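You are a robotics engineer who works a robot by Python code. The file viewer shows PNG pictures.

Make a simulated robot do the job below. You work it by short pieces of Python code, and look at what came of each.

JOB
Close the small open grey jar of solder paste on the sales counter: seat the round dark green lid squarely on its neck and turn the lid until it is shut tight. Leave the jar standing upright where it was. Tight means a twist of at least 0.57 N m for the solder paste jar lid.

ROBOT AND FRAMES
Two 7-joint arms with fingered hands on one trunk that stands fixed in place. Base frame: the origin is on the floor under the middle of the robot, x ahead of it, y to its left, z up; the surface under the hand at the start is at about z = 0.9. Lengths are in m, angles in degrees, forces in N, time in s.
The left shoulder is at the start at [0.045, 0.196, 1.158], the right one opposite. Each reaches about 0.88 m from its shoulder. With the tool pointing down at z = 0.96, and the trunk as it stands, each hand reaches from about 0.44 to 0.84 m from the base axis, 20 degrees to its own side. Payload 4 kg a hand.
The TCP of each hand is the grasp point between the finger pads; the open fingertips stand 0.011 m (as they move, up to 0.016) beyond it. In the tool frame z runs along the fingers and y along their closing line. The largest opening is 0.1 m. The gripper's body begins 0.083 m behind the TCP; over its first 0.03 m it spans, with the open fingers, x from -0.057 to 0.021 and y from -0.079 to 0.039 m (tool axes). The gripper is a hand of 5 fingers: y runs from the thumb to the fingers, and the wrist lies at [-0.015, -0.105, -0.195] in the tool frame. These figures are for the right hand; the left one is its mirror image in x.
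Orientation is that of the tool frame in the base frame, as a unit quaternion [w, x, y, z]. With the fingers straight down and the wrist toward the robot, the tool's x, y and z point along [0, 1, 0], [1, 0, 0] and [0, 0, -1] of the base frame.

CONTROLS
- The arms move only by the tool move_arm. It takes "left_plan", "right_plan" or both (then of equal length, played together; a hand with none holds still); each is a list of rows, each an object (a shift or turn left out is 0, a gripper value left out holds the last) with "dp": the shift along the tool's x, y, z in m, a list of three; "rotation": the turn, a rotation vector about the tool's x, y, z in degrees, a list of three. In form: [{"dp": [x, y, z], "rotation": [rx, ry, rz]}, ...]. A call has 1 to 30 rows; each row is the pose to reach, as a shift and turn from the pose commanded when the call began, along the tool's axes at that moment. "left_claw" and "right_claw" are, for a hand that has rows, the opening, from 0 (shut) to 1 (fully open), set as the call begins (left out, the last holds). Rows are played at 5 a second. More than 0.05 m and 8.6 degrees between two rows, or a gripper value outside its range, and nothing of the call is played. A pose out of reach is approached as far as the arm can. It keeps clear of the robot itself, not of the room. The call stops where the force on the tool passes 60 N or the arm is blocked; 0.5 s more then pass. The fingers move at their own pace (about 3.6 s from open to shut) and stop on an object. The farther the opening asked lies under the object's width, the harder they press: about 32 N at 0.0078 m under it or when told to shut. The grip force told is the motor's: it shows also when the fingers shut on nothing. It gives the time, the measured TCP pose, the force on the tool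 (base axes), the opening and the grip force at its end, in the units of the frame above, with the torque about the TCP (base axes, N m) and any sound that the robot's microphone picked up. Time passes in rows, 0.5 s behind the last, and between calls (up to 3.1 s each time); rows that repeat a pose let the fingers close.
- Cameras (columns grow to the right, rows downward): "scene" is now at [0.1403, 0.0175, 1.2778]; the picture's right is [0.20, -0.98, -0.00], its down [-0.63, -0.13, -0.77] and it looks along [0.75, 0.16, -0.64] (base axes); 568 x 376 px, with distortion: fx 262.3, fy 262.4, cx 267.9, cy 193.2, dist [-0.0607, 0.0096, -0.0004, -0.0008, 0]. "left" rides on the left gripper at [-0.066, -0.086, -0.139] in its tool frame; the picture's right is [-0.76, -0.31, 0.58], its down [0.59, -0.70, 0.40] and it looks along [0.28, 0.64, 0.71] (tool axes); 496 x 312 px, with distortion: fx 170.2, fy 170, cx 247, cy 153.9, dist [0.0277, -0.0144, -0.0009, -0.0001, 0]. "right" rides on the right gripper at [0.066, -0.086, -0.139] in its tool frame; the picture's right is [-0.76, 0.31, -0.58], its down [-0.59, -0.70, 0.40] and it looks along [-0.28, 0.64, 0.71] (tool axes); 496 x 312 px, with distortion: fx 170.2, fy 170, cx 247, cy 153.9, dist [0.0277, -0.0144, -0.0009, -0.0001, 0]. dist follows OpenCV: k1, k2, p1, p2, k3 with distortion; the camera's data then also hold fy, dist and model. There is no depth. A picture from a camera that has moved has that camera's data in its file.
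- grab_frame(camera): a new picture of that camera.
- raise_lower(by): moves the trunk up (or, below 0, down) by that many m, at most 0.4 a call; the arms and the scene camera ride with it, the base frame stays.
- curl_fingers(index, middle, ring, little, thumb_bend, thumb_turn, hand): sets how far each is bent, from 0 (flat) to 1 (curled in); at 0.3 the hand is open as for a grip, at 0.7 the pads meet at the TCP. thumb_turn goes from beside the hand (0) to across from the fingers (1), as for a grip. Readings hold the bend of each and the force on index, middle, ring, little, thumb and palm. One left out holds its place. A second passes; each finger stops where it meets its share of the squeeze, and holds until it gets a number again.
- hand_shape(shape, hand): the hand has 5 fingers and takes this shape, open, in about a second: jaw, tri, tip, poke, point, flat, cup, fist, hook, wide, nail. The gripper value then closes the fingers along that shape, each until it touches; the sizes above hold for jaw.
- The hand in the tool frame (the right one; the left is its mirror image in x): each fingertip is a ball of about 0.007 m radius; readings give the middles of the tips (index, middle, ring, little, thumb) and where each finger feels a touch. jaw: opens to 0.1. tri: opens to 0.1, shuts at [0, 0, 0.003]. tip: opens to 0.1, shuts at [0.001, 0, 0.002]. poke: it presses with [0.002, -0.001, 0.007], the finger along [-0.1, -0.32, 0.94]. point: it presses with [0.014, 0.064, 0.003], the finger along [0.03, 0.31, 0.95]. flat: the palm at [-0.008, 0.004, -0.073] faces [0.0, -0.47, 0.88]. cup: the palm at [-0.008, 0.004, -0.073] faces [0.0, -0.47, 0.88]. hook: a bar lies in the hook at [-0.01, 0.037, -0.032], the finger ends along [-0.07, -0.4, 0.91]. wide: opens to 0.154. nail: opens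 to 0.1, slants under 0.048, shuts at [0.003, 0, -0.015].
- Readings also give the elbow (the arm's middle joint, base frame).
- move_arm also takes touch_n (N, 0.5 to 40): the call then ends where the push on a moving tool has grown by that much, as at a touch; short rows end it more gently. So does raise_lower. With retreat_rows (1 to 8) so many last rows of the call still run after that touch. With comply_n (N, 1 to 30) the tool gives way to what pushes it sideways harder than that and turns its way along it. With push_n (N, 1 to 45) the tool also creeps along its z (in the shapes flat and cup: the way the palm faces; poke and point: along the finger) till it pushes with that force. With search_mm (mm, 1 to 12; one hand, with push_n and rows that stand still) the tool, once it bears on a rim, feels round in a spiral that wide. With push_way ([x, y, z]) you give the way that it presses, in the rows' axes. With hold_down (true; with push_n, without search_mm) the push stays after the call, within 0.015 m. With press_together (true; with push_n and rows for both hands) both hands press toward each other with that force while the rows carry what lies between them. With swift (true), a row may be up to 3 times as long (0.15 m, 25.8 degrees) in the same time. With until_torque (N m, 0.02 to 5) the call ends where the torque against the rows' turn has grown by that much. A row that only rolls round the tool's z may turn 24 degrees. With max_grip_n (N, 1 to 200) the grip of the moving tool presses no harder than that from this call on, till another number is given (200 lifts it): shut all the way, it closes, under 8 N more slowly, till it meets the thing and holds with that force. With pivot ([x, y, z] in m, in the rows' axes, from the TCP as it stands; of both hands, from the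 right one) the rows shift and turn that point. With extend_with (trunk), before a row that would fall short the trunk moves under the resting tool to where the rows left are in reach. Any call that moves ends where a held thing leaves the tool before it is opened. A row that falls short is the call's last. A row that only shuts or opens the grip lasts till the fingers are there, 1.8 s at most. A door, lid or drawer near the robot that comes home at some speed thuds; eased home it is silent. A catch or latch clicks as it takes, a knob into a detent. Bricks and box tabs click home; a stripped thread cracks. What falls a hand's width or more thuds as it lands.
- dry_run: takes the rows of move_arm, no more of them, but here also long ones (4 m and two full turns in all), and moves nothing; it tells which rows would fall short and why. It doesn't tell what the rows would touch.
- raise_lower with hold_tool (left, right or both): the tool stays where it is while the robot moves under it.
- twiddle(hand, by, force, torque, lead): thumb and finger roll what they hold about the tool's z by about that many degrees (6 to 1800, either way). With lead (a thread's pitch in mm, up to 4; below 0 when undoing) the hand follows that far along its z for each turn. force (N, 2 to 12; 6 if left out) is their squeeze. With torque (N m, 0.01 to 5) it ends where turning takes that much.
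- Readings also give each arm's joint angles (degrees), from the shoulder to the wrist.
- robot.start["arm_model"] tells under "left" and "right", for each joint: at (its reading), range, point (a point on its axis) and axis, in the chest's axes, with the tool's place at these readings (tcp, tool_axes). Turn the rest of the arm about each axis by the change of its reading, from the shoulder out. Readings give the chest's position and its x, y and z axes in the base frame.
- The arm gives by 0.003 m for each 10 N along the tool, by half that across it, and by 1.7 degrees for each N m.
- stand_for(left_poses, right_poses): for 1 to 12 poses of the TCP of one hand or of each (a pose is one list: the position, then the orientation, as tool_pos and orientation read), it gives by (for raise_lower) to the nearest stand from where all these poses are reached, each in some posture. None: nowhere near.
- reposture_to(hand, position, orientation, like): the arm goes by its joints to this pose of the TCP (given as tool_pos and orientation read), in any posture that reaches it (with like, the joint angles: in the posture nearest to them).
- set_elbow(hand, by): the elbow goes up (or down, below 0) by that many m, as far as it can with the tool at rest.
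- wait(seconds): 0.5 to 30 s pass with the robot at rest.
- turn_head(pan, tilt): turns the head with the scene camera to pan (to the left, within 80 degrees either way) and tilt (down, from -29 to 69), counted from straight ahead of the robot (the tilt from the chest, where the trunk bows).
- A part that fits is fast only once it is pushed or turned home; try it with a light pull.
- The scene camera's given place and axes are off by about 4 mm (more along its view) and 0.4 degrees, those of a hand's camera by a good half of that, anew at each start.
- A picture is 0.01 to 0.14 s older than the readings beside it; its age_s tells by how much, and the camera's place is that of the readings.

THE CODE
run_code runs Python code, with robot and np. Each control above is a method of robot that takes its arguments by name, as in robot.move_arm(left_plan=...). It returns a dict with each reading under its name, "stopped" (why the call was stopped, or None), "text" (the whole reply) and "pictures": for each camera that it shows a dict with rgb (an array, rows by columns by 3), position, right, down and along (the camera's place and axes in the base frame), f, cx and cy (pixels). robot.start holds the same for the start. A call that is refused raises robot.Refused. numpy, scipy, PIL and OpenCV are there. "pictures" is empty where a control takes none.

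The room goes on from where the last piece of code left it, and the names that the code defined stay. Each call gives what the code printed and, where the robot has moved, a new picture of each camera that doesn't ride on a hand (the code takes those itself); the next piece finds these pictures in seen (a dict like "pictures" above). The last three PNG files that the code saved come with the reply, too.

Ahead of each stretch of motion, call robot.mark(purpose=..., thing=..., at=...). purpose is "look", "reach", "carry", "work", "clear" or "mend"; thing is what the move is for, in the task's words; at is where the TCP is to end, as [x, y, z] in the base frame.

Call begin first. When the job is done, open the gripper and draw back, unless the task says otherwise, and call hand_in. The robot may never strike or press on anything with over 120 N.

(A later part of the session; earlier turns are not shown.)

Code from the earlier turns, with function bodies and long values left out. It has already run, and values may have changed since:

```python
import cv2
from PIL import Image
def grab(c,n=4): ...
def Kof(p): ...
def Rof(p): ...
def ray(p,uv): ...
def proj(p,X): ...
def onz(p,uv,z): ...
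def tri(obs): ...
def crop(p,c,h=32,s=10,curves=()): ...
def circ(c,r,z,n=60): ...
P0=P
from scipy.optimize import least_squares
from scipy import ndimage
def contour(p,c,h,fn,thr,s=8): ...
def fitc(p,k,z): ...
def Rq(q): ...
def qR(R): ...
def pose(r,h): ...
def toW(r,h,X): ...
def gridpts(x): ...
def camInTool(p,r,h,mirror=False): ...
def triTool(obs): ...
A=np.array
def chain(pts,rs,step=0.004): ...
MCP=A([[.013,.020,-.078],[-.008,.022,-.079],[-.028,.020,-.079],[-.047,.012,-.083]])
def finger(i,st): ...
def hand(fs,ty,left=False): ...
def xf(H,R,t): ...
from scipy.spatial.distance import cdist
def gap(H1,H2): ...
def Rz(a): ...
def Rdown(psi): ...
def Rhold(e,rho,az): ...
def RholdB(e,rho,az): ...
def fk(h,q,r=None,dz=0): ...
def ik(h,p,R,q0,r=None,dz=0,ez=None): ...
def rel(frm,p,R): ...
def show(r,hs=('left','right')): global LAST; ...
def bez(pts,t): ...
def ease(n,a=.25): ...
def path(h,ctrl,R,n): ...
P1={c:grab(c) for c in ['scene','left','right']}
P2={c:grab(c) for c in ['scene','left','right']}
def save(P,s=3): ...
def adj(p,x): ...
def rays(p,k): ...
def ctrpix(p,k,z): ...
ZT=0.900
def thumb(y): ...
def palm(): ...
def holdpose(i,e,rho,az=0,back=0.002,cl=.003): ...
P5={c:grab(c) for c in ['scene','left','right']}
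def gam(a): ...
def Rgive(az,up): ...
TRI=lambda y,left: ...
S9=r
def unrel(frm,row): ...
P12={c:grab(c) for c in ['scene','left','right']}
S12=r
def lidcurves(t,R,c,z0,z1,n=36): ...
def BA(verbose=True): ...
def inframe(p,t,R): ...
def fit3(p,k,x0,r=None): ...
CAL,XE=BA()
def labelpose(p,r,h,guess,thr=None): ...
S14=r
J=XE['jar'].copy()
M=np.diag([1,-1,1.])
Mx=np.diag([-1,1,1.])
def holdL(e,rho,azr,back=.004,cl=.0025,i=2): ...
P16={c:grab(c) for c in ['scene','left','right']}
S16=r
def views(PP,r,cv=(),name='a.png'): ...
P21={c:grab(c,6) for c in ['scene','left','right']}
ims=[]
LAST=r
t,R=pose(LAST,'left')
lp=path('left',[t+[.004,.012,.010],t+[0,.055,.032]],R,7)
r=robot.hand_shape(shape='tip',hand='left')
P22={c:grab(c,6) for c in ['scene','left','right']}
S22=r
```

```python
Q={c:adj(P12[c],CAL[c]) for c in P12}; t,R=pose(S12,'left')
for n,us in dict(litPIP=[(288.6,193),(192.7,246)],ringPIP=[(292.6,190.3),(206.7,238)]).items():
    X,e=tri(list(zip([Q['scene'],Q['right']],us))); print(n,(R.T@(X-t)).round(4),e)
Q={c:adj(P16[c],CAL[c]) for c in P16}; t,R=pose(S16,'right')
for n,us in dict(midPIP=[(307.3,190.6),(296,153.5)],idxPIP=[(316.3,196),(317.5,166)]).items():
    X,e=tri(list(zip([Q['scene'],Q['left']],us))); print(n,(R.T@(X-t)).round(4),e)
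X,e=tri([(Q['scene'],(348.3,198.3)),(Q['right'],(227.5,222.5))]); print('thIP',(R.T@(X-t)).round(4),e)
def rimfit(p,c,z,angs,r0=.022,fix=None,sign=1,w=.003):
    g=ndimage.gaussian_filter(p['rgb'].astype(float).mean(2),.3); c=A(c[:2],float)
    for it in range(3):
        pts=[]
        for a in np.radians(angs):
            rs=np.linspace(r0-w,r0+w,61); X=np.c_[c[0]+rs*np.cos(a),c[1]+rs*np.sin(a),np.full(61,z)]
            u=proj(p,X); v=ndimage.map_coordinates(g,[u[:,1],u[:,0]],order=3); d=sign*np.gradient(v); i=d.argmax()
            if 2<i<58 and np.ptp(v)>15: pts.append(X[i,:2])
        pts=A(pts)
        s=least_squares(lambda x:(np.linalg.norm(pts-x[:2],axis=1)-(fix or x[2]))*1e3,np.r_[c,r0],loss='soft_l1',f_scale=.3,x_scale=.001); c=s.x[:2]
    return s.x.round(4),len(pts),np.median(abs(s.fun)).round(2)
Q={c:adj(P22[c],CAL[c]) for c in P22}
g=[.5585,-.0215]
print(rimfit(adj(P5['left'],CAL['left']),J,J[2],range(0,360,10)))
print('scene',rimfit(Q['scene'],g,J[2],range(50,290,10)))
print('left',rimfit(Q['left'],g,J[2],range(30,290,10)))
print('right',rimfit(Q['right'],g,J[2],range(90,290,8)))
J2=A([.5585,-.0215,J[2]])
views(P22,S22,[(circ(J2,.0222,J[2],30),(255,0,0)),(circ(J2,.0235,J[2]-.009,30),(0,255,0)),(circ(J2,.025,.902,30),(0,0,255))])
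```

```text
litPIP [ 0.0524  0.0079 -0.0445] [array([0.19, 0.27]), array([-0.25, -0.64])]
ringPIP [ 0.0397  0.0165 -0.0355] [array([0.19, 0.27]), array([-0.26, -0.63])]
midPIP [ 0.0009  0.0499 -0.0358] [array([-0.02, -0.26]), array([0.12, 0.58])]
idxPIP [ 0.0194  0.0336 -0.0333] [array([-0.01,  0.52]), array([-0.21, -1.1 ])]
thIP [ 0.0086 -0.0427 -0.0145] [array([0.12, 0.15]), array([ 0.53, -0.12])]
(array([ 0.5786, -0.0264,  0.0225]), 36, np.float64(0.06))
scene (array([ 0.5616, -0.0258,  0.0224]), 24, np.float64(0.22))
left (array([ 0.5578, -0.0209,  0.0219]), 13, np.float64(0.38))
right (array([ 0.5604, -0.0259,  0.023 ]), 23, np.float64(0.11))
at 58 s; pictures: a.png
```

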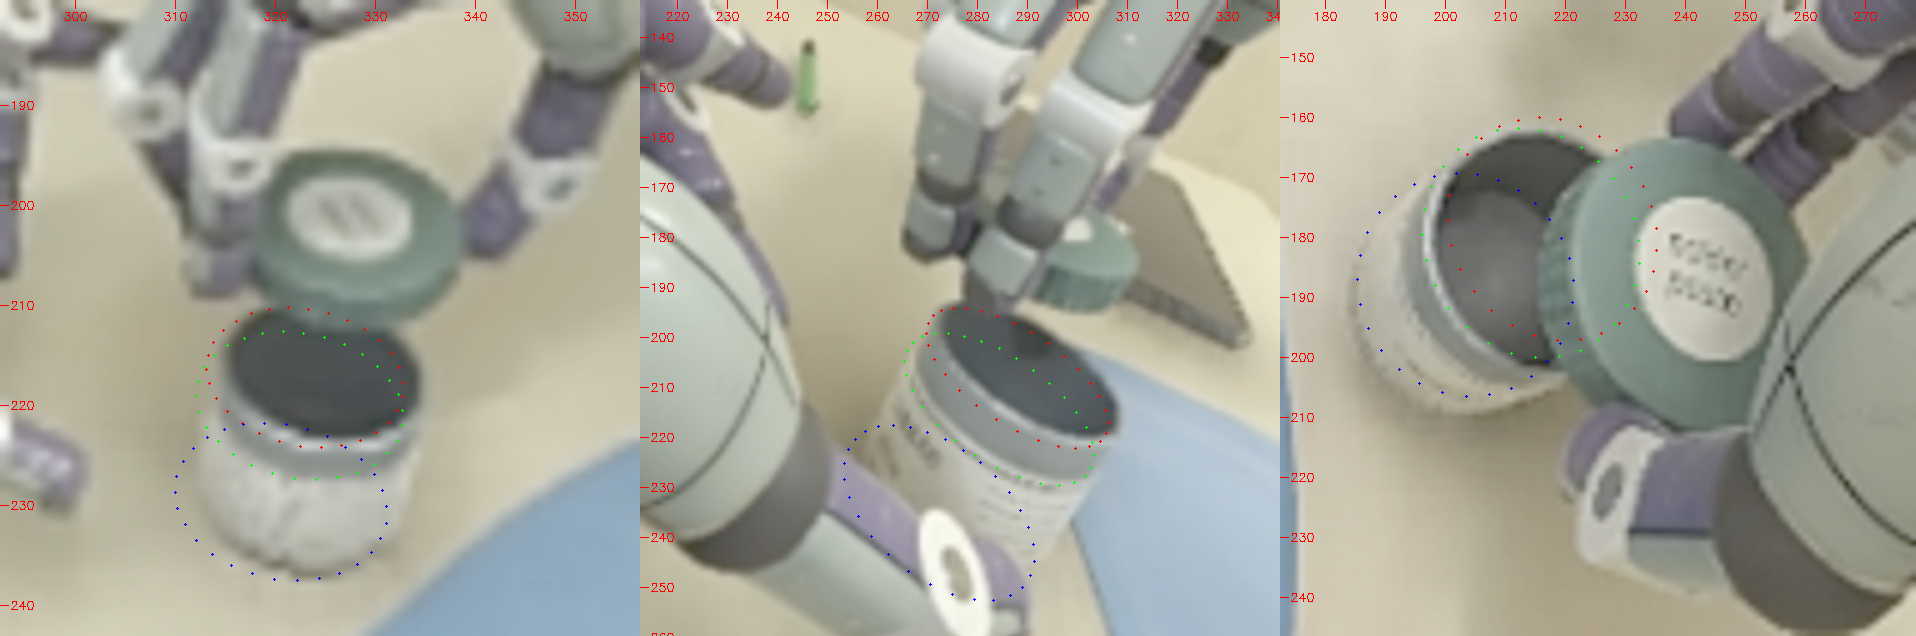

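```python
J0=J.copy()
print('left',rimfit(Q['left'],[.5605,-.0258],J[2],range(0,360,10)),'right',rimfit(Q['right'],[.5605,-.0258],J[2],range(90,290,8),fix=.0225),'scene',rimfit(Q['scene'],[.5605,-.0258],J[2],range(50,290,10)))
J=A([.5605,-.0258,J[2]])
FP={1:[(-.009,.021,-.032),(-.009,-.003,-.032),(-.009,-.018,-.043)],2:[(-.030,.0165,-.0355),(-.027,-.006,-.037),(-.0235,-.018,-.048)],3:[(-.044,.008,-.0445),(-.038,-.007,-.046),(-.033,-.017,-.056)]}
def hand2(shape,y,left):
    o=palm()+thumb(-y)
    d=y-.031
    o+=chain([MCP[0],[.010 if shape=='tri' else .006,.034+.5*d,-.033],[.0085 if shape=='tri' else .001,y,.004]],[.011,.0105,.0072])
    if shape=='tri': o+=chain([MCP[1],[-.009,.050+.5*d,-.036],[-.009,y,.004]],[.011,.0105,.0072])
    for i in ((2,3) if shape=='tri' else (1,2,3)): o+=chain([MCP[i]]+FP[i],[.011,.011,.008,.007])
    o=A(o)
    if left:o[:,0]*=-1
    return o
ps2=np.arange(-60,141,10)
RW=[np.vstack([xf(hand2('tri',y,False),Rdown(s),[J[0],J[1],.9455]) for y in (.030,.036)]) for s in ps2]
def holdT(e,rho,azr,back,cl=.002):
    Rl=M@Rhold(e,rho,azr)@Mx
    t=-Rl@A([0,0,.0035])-back*(M@Rz(azr)[:,0]); t[2]=0
    y=.0315/np.linalg.norm(Rl[:2,1])
    H=xf(hand2('tip',y,True),Rl,t+[J[0],J[1],0])
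    on=((H[:,0]-.30)-(H[:,1]+.115))*.707>-H[:,3]*.8
    low=np.where(on,H[:,2]-H[:,3],1);k=low.argmin(); t[2]=cl-low[k]
    p=t+[J[0],J[1],ZT]
    return xf(hand2('tip',y,True),Rl,p),Rl,p,(Rl@[0,y,.004]+t)[2],(Rl@[0,-y,.0035]+t)[2]
print(ps2); res=[]
for e in range(28,56,3):
    for rho in (-10,-5,0,5,10):
        for back in (.003,.008):
            H,Rl,p,ha,hb=holdT(e,rho,90,back)
            if max(ha,hb)>.028: continue
            g=A([gap(H,W) for W in RW]); res.append((max(min(g[i:i+4]) for i in range(len(g)-3)).round(4),e,rho,back,round(ha,3),round(hb,3),(g*1000).round().astype(int).tolist()))
res.sort(reverse=True)
for x in res[:10]: print(*x)
```

```text
left (array([ 0.56  , -0.0279,  0.0226]), 33, np.float64(0.42)) right (array([ 0.5598, -0.0261,  0.022 ]), 24, np.float64(0.21)) scene (array([ 0.5616, -0.0258,  0.0224]), 24, np.float64(0.21))
[-60 -50 -40 -30 -20 -10   0  10  20  30  40  50  60  70  80  90 100 110 120 130 140]
0.0035 37 10 0.008 0.022 0.013 [5, 4, 4, 4, 2, -2, -6, -10, -15, -12, -11, -14, -15, -14, -12, -9, -6, -4, -1, 3, 2]
0.0034 40 10 0.008 0.018 0.01 [3, 3, 4, 5, 4, -1, -5, -10, -14, -12, -11, -14, -15, -15, -14, -12, -8, -3, -1, 2, 1]
0.0029 34 10 0.008 0.025 0.016 [5, 4, 3, 3, 1, -3, -7, -11, -14, -12, -13, -15, -14, -13, -11, -8, -7, -5, -2, 2, 3]
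0.0009 43 10 0.008 0.017 0.01 [1, 1, 3, 4, 3, -1, -5, -10, -15, -12, -12, -15, -16, -17, -16, -15, -11, -6, -2, -1, -3]
0.0008 37 10 0.003 0.022 0.013 [1, 1, 1, 1, -1, -6, -9, -14, -15, -14, -15, -17, -17, -17, -15, -13, -10, -6, -4, -1, -1]
0.0006 37 5 0.008 0.02 0.016 [2, 1, 1, 1, 3, -3, -4, -8, -12, -11, -9, -13, -13, -12, -10, -7, -6, -5, -3, 0, 0]
0.0005 34 10 0.003 0.025 0.016 [2, 2, 0, 1, -3, -7, -10, -14, -16, -13, -15, -17, -17, -17, -14, -10, -8, -7, -5, -1, 0]
0.0004 40 5 0.008 0.017 0.013 [1, 0, 1, 2, 4, -4, -5, -8, -12, -10, -9, -12, -12, -13, -12, -10, -7, -4, -2, -1, -1]
-0.0007 40 10 0.003 0.018 0.01 [-1, -1, 1, 2, 0, -5, -9, -13, -15, -14, -15, -16, -17, -19, -17, -16, -12, -7, -4, -2, -3]
-0.0008 34 5 0.008 0.024 0.02 [4, 1, 0, -1, 1, -1, -5, -9, -13, -11, -11, -13, -12, -11, -9, -8, -7, -6, -3, -1, -1]
at 58 s; pictures: none, as the robot has not moved
```

```python
ps2=np.arange(-70,61,10)
RW=[np.vstack([xf(hand2('tri',y,False),Rdown(s),[J[0],J[1],.9455]) for y in (.030,.036)]) for s in ps2]
print(ps2)
for e in (34,37,40):
    for rho in (10,15):
        for back in (.005,.008):
            H,Rl,p,ha,hb=holdT(e,rho,55,back)
            print(e,rho,back,p.round(3),round(ha,3),round(hb,3),(A([gap(H,W) for W in RW])*1000).round().astype(int).tolist())
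for azr in (40,55,70):
    H,Rl,p,ha,hb=holdT(37,12,azr,.007); print(azr,[np.round(x,2) for x in ik('left',p,Rl,A(LAST['left_joint angles']),LAST)])
q=A(LAST['right_joint angles'])
for psi in list(range(135,-70,-15)):
    q,err,el=ik('right',A([J[0],J[1],.946]),Rdown(psi),q,LAST); print(psi,q.round(),round(err,1),el.round(2))
```

```text
[-70 -60 -50 -40 -30 -20 -10   0  10  20  30  40  50  60]
34 10 0.005 [ 0.556 -0.019  0.923] 0.025 0.016 [-9, -7, -6, -3, 1, 4, 2, 1, 0, -3, -7, -10, -14, -14]
34 10 0.008 [ 0.554 -0.017  0.923] 0.025 0.016 [-8, -6, -4, -1, 3, 5, 3, 3, 3, -1, -5, -9, -14, -13]
34 15 0.005 [ 0.556 -0.019  0.922] 0.026 0.013 [-10, -7, -4, -2, 2, 6, 5, 2, -1, -5, -9, -12, -15, -15]
34 15 0.008 [ 0.554 -0.017  0.922] 0.026 0.013 [-9, -5, -3, 0, 4, 8, 6, 5, 1, -3, -7, -11, -15, -14]
37 10 0.005 [ 0.556 -0.019  0.92 ] 0.022 0.013 [-10, -6, -4, -3, 1, 2, 2, 2, 2, -2, -6, -10, -15, -14]
37 10 0.008 [ 0.554 -0.017  0.92 ] 0.022 0.013 [-9, -5, -3, -1, 3, 5, 4, 4, 4, 0, -4, -8, -13, -13]
37 15 0.005 [ 0.556 -0.019  0.919] 0.023 0.01 [-12, -6, -3, -1, 2, 5, 5, 4, 0, -4, -8, -12, -15, -15]
37 15 0.008 [ 0.554 -0.017  0.919] 0.023 0.01 [-10, -5, -2, 0, 4, 8, 7, 7, 2, -2, -6, -9, -14, -14]
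40 10 0.005 [ 0.556 -0.02   0.917] 0.018 0.01 [-11, -6, -3, -2, 1, 1, 2, 3, 4, -1, -5, -9, -15, -14]
40 10 0.008 [ 0.554 -0.017  0.917] 0.018 0.01 [-10, -4, -2, -1, 3, 3, 4, 4, 6, 1, -3, -7, -12, -13]
40 15 0.005 [ 0.556 -0.02   0.918] 0.022 0.01 [-13, -8, -4, -3, 1, 3, 4, 4, 0, -5, -9, -12, -16, -15]
40 15 0.008 [ 0.554 -0.017  0.918] 0.022 0.01 [-12, -6, -3, -1, 3, 5, 6, 6, 2, -2, -6, -10, -15, -15]
40 [array([ -0.56, -23.  , -12.92, 107.4 , -30.48, -40.89,  63.96]), np.float64(0.0), array([0.05, 0.06, 0.93])]
55 [array([  2.3 , -23.  ,  -3.69, 108.38,   1.6 , -45.06,  31.06]), np.float64(0.0), array([0.06, 0.06, 0.93])]
70 [array([  8.72,  -8.13,  -6.69, 105.  ,  23.22, -51.29,  26.56]), np.float64(0.0), array([0.1 , 0.15, 0.92])]
135 [  71.    9.  -57.   45.   91. -103. -101.] 0.0 [ 0.36 -0.22  1.14]
120 [ 66.  14. -54.  56.  90. -95. -84.] 0.0 [ 0.34 -0.25  1.12]
105 [ 62.  19. -52.  66.  87. -87. -68.] 0.0 [ 0.33 -0.28  1.1 ]
90 [ 59.  22. -50.  76.  82. -80. -51.] 0.0 [ 0.31 -0.3   1.08]
75 [ 55.  25. -49.  84.  73. -75. -33.] 0.0 [ 0.3  -0.32  1.07]
60 [ 52.  26. -48.  91.  62. -72. -15.] 0.0 [ 0.29 -0.33  1.06]
45 [ 50.  26. -47.  96.  50. -73.   4.] 0.0 [ 0.28 -0.32  1.05]
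30 [ 47.  24. -47. 100.  37. -78.  21.] 0.0 [ 0.27 -0.31  1.04]
15 [ 46.  21. -47. 102.  26. -85.  36.] 0.0 [ 0.27 -0.3   1.03]
0 [ 46.  17. -47. 102.  16. -93.  49.] 0.0 [ 0.28 -0.27  1.02]
-15 [  46.   12.  -48.   99.    8. -102.   60.] 0.0 [ 0.28 -0.25  1.02]
-30 [  46.    8.  -48.   95.    1. -109.   70.] 0.0 [ 0.28 -0.22  1.02]
-45 [  42.   -3.  -38.   89.  -16. -115.   71.] 0.0 [ 0.27 -0.16  1.  ]
-60 [  39.  -16.  -25.   82.  -38. -115.   71.] 0.0 [ 0.25 -0.09  1.  ]
at 58 s; pictures: none, as the robot has not moved
```

```python
print('lid normal in right tool by kinematics',pose(S14,'right')[1].T@pose(S14,'left')[1]@pose(S9,'left')[1].T@[0,0,1])
tl,Rl0=pose(LAST,'left'); HL=xf(hand2('tip',.057,True),Rl0,tl)
print([(s,gap(HL,xf(hand2('tri',.036,False),Rdown(s),[J[0],J[1],.945])).round(3)) for s in range(130,-50,-20)])
CR=A([0.0002,.001,0]); Rr=Rdown(125); pr_=A([J[0],J[1]-.0003,.958])-Rr@CR
robot.mark(purpose='carry',thing='dark green lid',at=pr_.tolist())
r=robot.move_arm(right_plan=path('right',[pr_+[0,0,.012],pr_],Rr,7)); show(r,['right'])
P23={c:grab(c,8) for c in ['scene','left','right']}; S23=r
t,R=pose(r,'right')
def views2(PP,cv,name='a.png'):
    Q={c:adj(PP[c],CAL[c]) for c in PP}
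    Image.fromarray(gam(np.hstack([crop(Q[c],proj(Q[c],[J[0],J[1],.943])[0],*{'scene':(20,16),'left':(32,10),'right':(32,10)}[c],cv) for c in Q]))).save(name)
views2(P23,lidcurves(t,R,CR,0,.0105)+[(circ(J,.0235,J[2],36),(255,255,0)),(circ(J,.0235,J[2]-.009,36),(0,255,0))]); views2(P23,[],'b.png')
```

```text
lid normal in right tool by kinematics [-0.0019171  -0.00618195  0.99997905]
[(130, np.float64(0.014)), (110, np.float64(0.016)), (90, np.float64(0.021)), (70, np.float64(0.02)), (50, np.float64(0.012)), (30, np.float64(0.014)), (10, np.float64(0.026)), (-10, np.float64(0.033)), (-30, np.float64(0.021))]
right max step 0.005 3.7
t 59.6 stopped None
   right_tool_pos: [0.5604, -0.0277, 0.9572]
   right_orientation: [0.001, -0.298, 0.954, 0.001]
   right_contact_force: [0.0, -0.1, -0.1]
   right_ft_torque: [0.01, 0.03, 0.01]
   right_finger_gap: 0.0509
   right_gripper_force: 6.6
   right_shape: tri
   right_bend: [0.49, 0.51, 1.0, 1.0, 0.51, 1.0]
   right_finger forces: [0.6, 5.0, 0.0, 0.0, 5.2, 0.0]
   right_fingertips: [[0.0083, 0.0316, 0.0042], [-0.0089, 0.0308, 0.0041], [-0.0231, -0.0203, -0.0549], [-0.0324, -0.0173, -0.0631], [-0.0005, -0.0311, 0.0031]]
   right_touch: [[0.0079, 0.0262, 0.0029], [-0.0073, 0.0261, 0.004], -, -, [0.0002, -0.0247, 0.0037]]
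   right_joint angles: [68.4, 13.1, -54.8, 54.2, 91.4, -98.3, -88.1]
   right_elbow: [0.3486, -0.2502, 1.1284]
   right joints allow a turn about the tool's z of: [250.0, -40.0]
   chest position: [0.0113, 0.0008, 1.249]
at 60 s; pictures: scene, a.png, b.png
```

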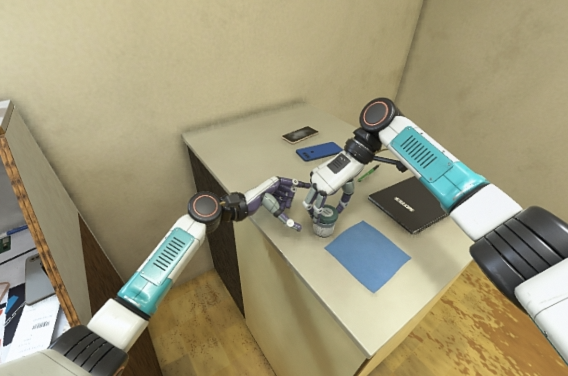

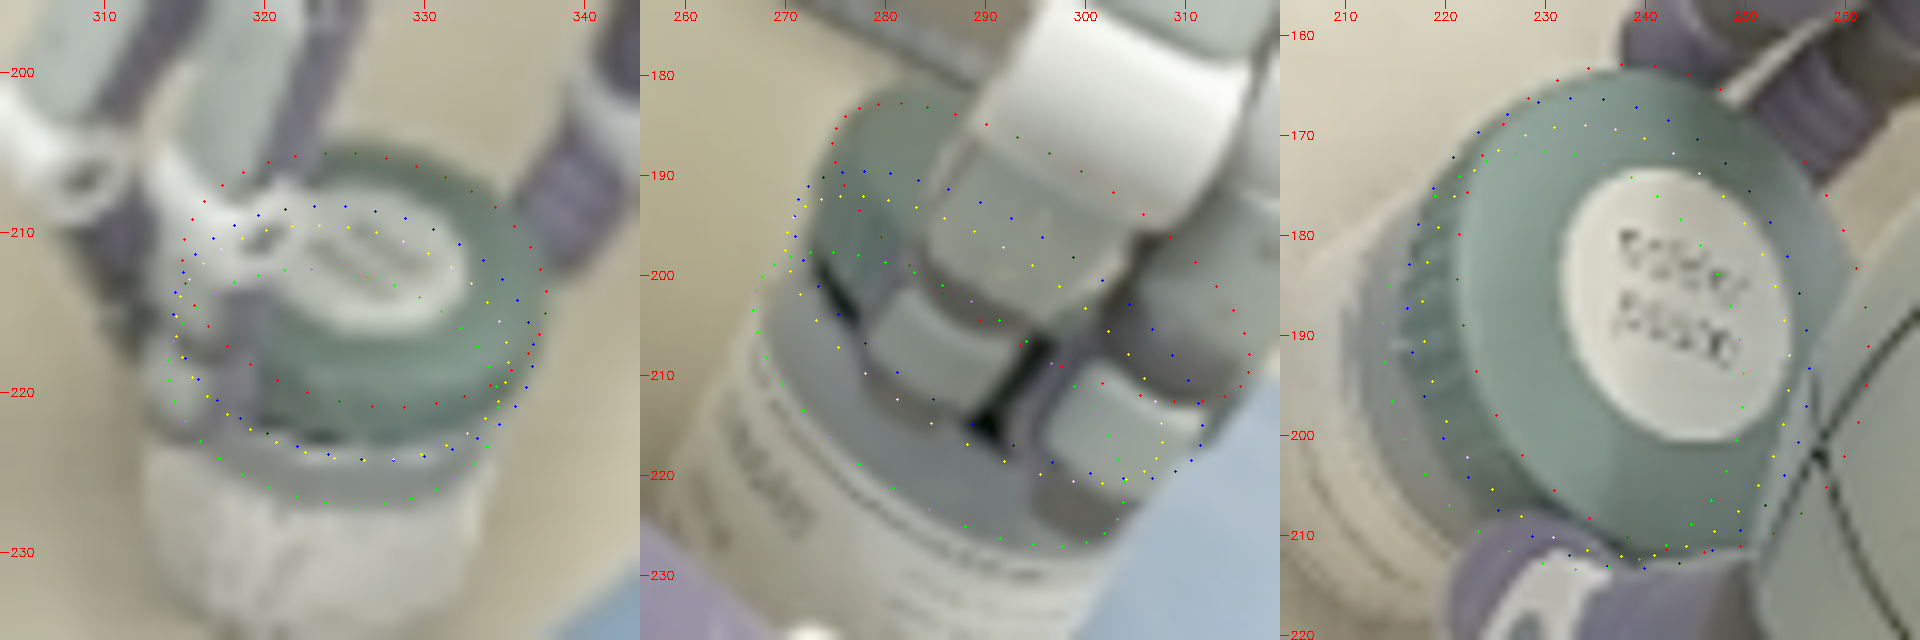

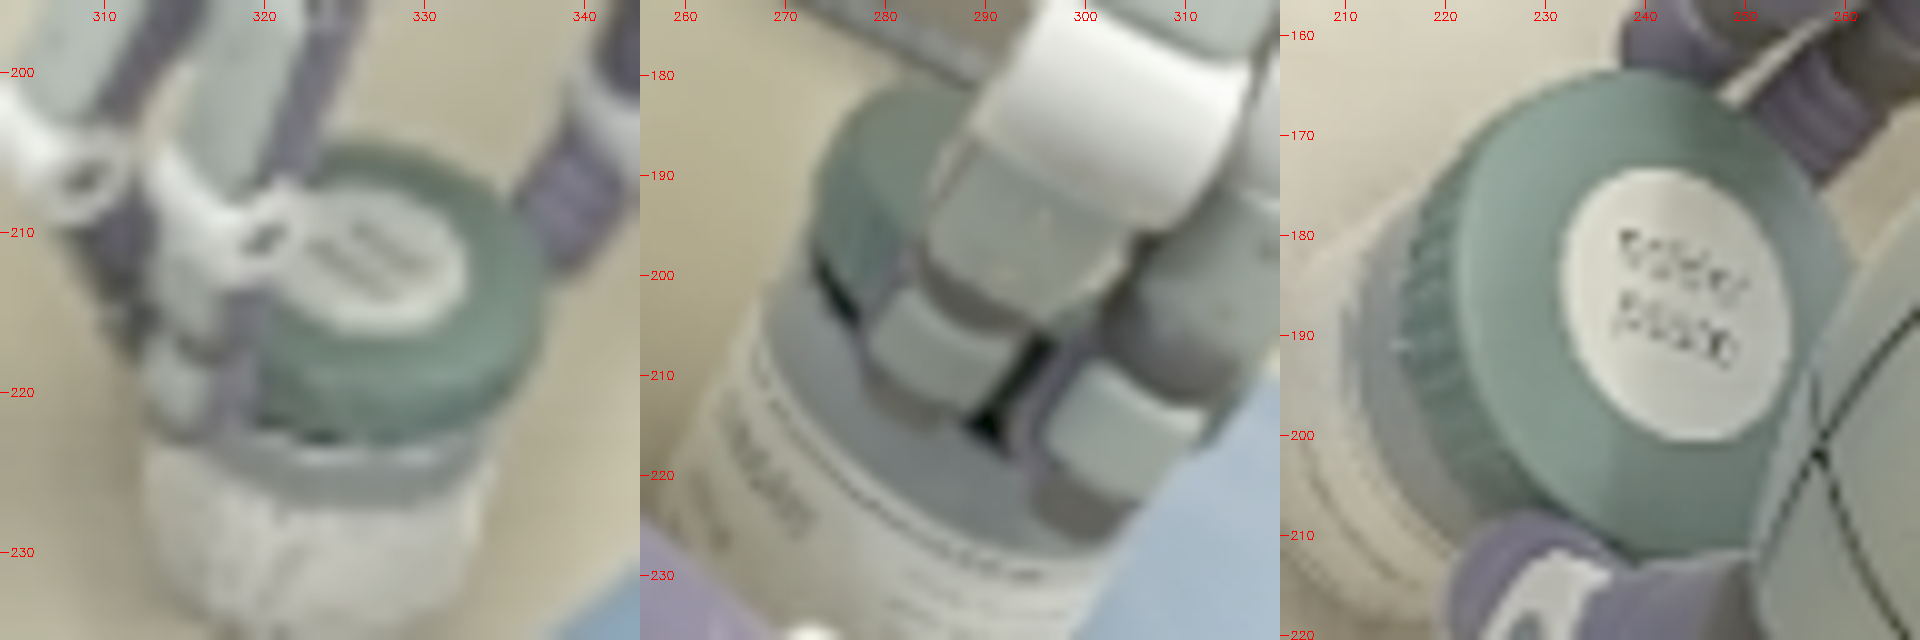

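```python
def edgepts(p,c,r,z,angs,w=2.5,sign=0,ch=None):
    im=p['rgb'].astype(float); g=im.mean(2) if ch is None else im@A(ch,float); out=[]
    for a in np.radians(list(angs)):
        f=lambda a,r: proj(p,[c[0]+r*np.cos(a),c[1]+r*np.sin(a),z])[0]
        u=f(a,r); tg=f(a+.01,r)-u; tg/=np.linalg.norm(tg); n=A([tg[1],-tg[0]]); n*=np.sign(n@(f(a,r+.001)-u))
        s=np.linspace(-w,w,51); v=sum(ndimage.map_coordinates(g,[(u[1]+k*tg[1]+s*n[1]),(u[0]+k*tg[0]+s*n[0])],order=3) for k in (-.7,0,.7))/3
        d=np.gradient(v); d=abs(d) if sign==0 else sign*d; i=d.argmax()
        if 1<i<49: out.append(u+s[i]*n)
    return A(out)
def cres(p,pts,c,r,z):
    u=proj(p,circ(c,r,z,720)); D=cdist(pts,u); i=D.argmin(1); tg=u[(i+1)%720]-u[i-1]; tg/=np.linalg.norm(tg,axis=1)[:,None]; d=pts-u[i]; return d[:,0]*tg[:,1]-d[:,1]*tg[:,0]
Q2={c:adj(P22[c],CAL[c]) for c in P22}; Q3={c:adj(P23[c],CAL[c]) for c in P23}
t,R=pose(S23,'right'); Lc=t+R@CR; zj=J[2]
Jl=[.560,-.0275]
E=[('s',Q2['scene'],'in',edgepts(Q2['scene'],[.5616,-.0258],.0224,zj,range(50,290,10),1.5,1)),
('s',Q2['scene'],'sh',edgepts(Q2['scene'],[.5616,-.0258],.0238,zj-.010,range(130,230,10),1.5,1)),
('l',Q2['left'],'in',edgepts(Q2['left'],Jl,.0224,zj,range(40,200,10),2,1)),
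('l',Q2['left'],'sh',edgepts(Q2['left'],Jl,.0238,zj-.010,range(50,190,10),2.5,1)),
('r2',Q2['right'],'in',edgepts(Q2['right'],J,.0224,zj,range(90,290,8),2,1)),
('r2',Q2['right'],'sh',edgepts(Q2['right'],J,.0238,zj-.010,range(200,300,8),2.5,1)),
('r',Q3['right'],'sh',edgepts(Q3['right'],J+[-.001,0,0],.0238,zj-.010,range(215,305,5),2.5,1)),
('r',Q3['right'],'lab',edgepts(Q3['right'],Lc,.0141,Lc[2],range(0,360,12),2,-1)),
('r',Q3['right'],'bot',edgepts(Q3['right'],Lc,.0253,Lc[2]-.011,range(205,300,6),2,1,[1,0,0])),
('r',Q3['right'],'top',edgepts(Q3['right'],Lc,.025,Lc[2]-.001,range(155,195,6),2,1,[1,0,0])),
('s',Q3['scene'],'lab',edgepts(Q3['scene'],Lc+[.002,0,0],.0141,Lc[2],range(130,400,12),1.5,-1)),
('l',Q3['left'],'top',edgepts(Q3['left'],Lc+[.002,0,0],.025,Lc[2]-.001,range(-15,35,5),2,1,[1,0,0])),
('l',Q3['left'],'bot',edgepts(Q3['left'],Lc+[.002,0,0],.0253,Lc[2]-.011,range(65,90,5),2.5,-1))]
cams=['s','l','r','r2']
def model(x,k):
    return {'in':(J,x[3],zj),'sh':(J,x[4],zj-x[5]),'lab':(x[:2],.01408,x[2]),'top':(x[:2],.0249,x[2]-.0008),'bot':(x[:2],.0254,x[2]-x[6])}[k]
def f(x):
    res=[cres(p,pts-x[7+2*cams.index(c):][:2]*1e3,*model(x,k))/.25 for c,p,k,pts in E if len(pts)]
    return np.r_[np.concatenate(res),x[7:]*1e3/1.,(x[6]-.011)/.0004,(x[4]-.0238)/.0005]
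s=least_squares(f,np.r_[Lc,.0224,.0238,.010,.011,np.zeros(8)],x_scale=.001,loss='soft_l1',diff_step=None); x=s.x
print('lid-jar',(x[:3]-J).round(4),'kin',(Lc-J).round(4),x[3:7].round(4),(x[7:]*1e3).round(2),np.sqrt(np.diag(np.linalg.inv(s.jac.T@s.jac)))[:3].round(4))
print([(c,k,len(pts),np.abs(cres(p,pts-x[7+2*cams.index(c):][:2]*1e3,*model(x,k))).mean().round(2)) for c,p,k,pts in E if len(pts)])
ims=[]
for c,n,hs in (('s','scene',(20,16)),('l','left',(32,10)),('r','right',(32,10))):
    p=dict(Q3[n]); o=x[7+2*cams.index(c):][:2]*1e3; p['cx']+=o[0];p['cy']+=o[1]
    ims.append(crop(p,proj(p,J)[0],*hs,[(circ(*model(x,k),40),col) for k,col in (('sh',(0,255,0)),('top',(255,0,0)),('bot',(0,0,255)),('lab',(255,0,255)))]))
Image.fromarray(gam(np.hstack(ims))).save('a.png')
```

```text
lid-jar [ 0.0006 -0.0008  0.0151] kin [-0.0008 -0.0012  0.0136] [0.0227 0.0243 0.0106 0.0122] [ 0.07 -0.23  1.59 -0.28 -1.39 -0.23 -0.43 -0.2 ] [0.0002 0.0002 0.0003]
[('s', 'in', 24, np.float64(0.19)), ('s', 'sh', 10, np.float64(0.11)), ('l', 'in', 16, np.float64(0.16)), ('l', 'sh', 14, np.float64(0.13)), ('r2', 'in', 24, np.float64(0.19)), ('r2', 'sh', 11, np.float64(0.19)), ('r', 'sh', 9, np.float64(0.62)), ('r', 'lab', 30, np.float64(0.1)), ('r', 'bot', 16, np.float64(0.2)), ('r', 'top', 7, np.float64(0.98)), ('s', 'lab', 23, np.float64(0.09)), ('l', 'top', 10, np.float64(0.28))]
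at 60 s; pictures: a.png
```

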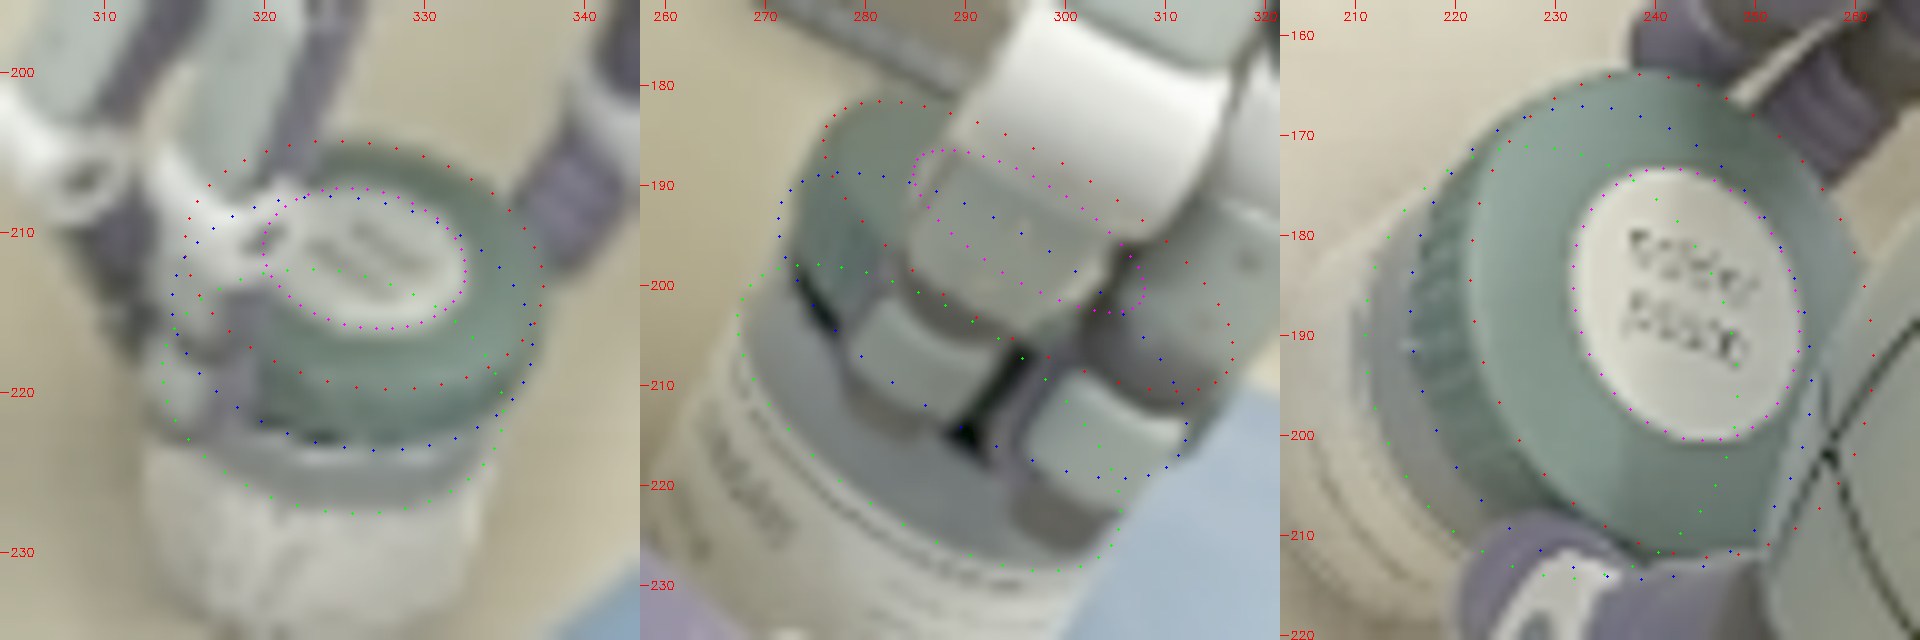

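```python
t,R=pose(LAST,'right')
robot.mark(purpose='carry',thing='dark green lid',at=[float(t[0]-.0007),float(t[1]+.0008),.947])
rows=[rel((t,R),t+[-.0007,.0008,-.001*(i+1)],R) for i in range(14)]
r=robot.move_arm(right_plan=rows,touch_n=2.5); show(r,['right'])
P24={c:grab(c,6) for c in ['scene','left','right']}; S24=r
t,R=pose(r,'right')
views2(P24,[(circ(J,.0243,J[2]-.0106,36),(0,255,0))])
```

```text
t 62.8 stopped stopped in row 13 (right hand): the force on the tool changed by as much as was asked; the commanded pose now lies on the row's line, as far along as the tool got
   right_tool_pos: [0.56, -0.0266, 0.9478]
   right_orientation: [0.0, -0.299, 0.954, 0.002]
   right_contact_force: [0.5, -0.4, 0.7]
   right_ft_torque: [0.04, 0.0, 0.0]
   right_finger_gap: 0.0514
   right_gripper_force: 6.5
   right_shape: tri
   right_bend: [0.5, 0.52, 1.0, 1.0, 0.51, 1.0]
   right_finger forces: [0.4, 5.1, 0.1, 0.0, 5.6, 0.1]
   right_fingertips: [[0.0083, 0.0316, 0.0042], [-0.0089, 0.0308, 0.0041], [-0.0231, -0.0203, -0.0549], [-0.0324, -0.0173, -0.0631], [-0.0005, -0.0311, 0.0031]]
   right_touch: [[0.0082, 0.0248, 0.0029], [-0.0066, 0.0254, 0.0046], -, -, [-0.0003, -0.0266, 0.0027]]
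   right_joint angles: [67.6, 12.9, -54.9, 53.8, 90.9, -97.6, -88.8]
   right_elbow: [0.3473, -0.2473, 1.1215]
   right joints allow a turn about the tool's z of: [250.0, -40.0]
   chest position: [0.0112, 0.0009, 1.249]
   stopped in row 13 (right hand): the force on the tool changed by as much as was asked; the commanded pose now lies on the row's line, as far along as the tool got
at 63 s; pictures: scene, a.png
```

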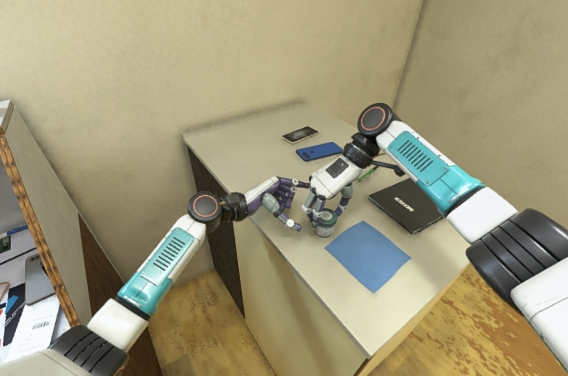

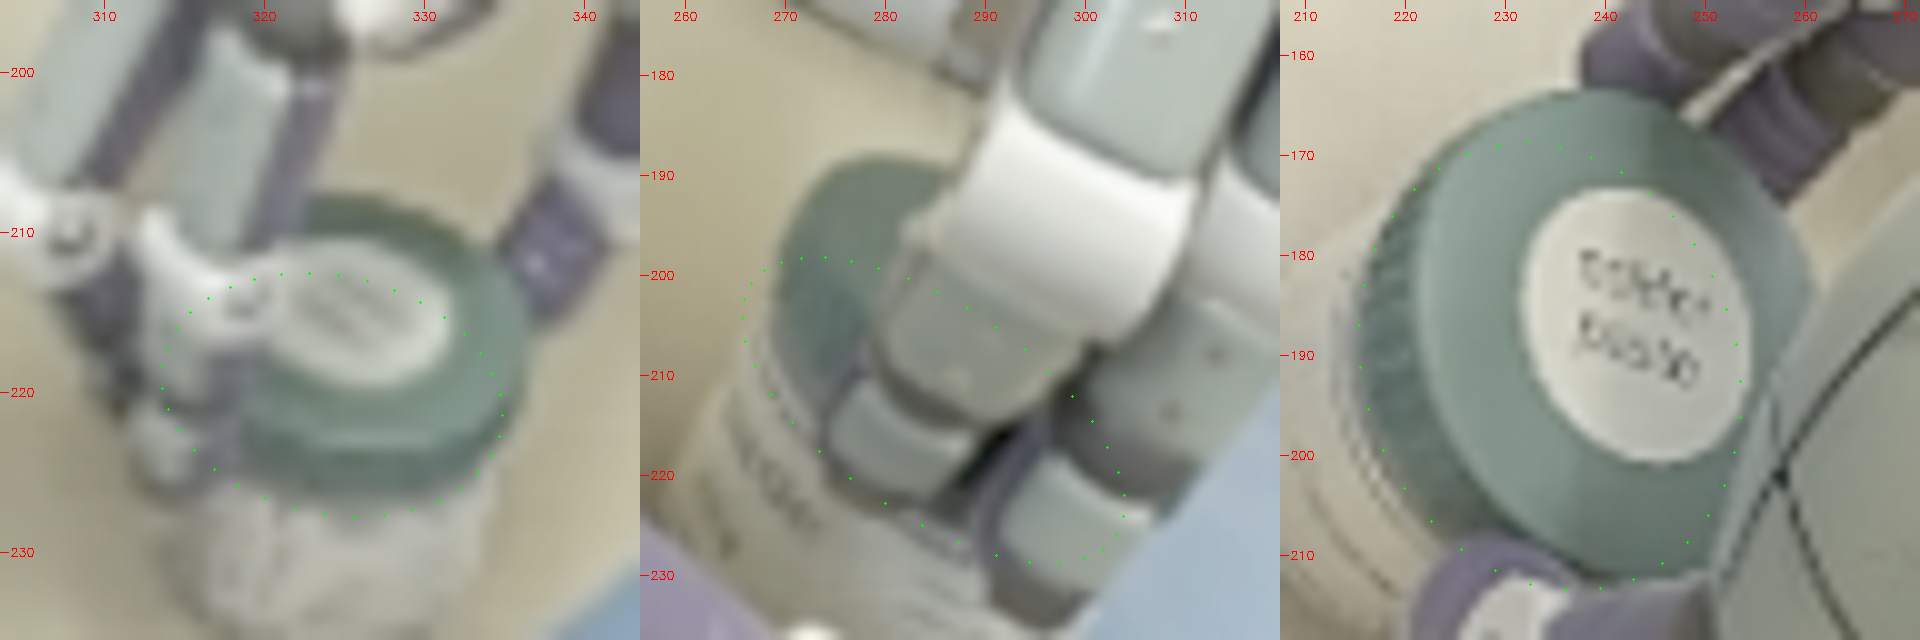

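```python
t,R=pose(LAST,'right')
robot.mark(purpose='work',thing='dark green lid',at=t.tolist())
angs=[0,0,4]+list(np.arange(12,69,8))
r=robot.move_arm(right_plan=[{'rotation':[0,0,float(a)]} for a in angs],pivot=[0,.0008,0],right_claw=0,max_grip_n=16,push_n=7,until_torque=.25); show(r,['right'])
P25={c:grab(c,6) for c in ['scene','left','right']}; S25=r
def psi_of(r): R=pose(r,'right')[1]; return np.degrees(np.arctan2(R[1,1],R[0,1]))
print(psi_of(r))
views2(P25,[])
Image.fromarray(gam(np.hstack([crop(P24['left'],(280,222),32,12),crop(P25['left'],(280,222),32,12)]))).save('b.png')
```

```text
t 65.4 stopped None
   right_tool_pos: [0.5603, -0.026, 0.9464]
   right_orientation: [0.002, 0.285, 0.958, 0.003]
   right_contact_force: [-1.1, 1.1, 5.8]
   right_ft_torque: [0.03, -0.03, 0.04]
   right_finger_gap: 0.0458
   right_gripper_force: 16.0
   right_shape: tri
   right_bend: [0.51, 0.52, 1.0, 1.0, 0.52, 1.0]
   right_finger forces: [4.6, 10.0, 0.1, 0.0, 14.8, 0.0]
   right_fingertips: [[0.0078, 0.0298, 0.0034], [-0.0089, 0.0292, 0.0031], [-0.0231, -0.0189, -0.0543], [-0.0324, -0.0173, -0.0631], [-0.0003, -0.0301, 0.0029]]
   right_touch: [[0.008, 0.0256, 0.0034], [-0.0078, 0.0262, 0.0037], -, -, [-0.0003, -0.025, 0.0024]]
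   right_joint angles: [52.7, 27.4, -49.9, 92.9, 60.7, -70.5, -9.5]
   right_elbow: [0.2868, -0.3323, 1.0593]
   right joints allow a turn about the tool's z of: [100.0, -110.0]
   chest position: [0.0107, 0.0009, 1.249]
56.86548574197505
at 65 s; pictures: scene, a.png, b.png
```

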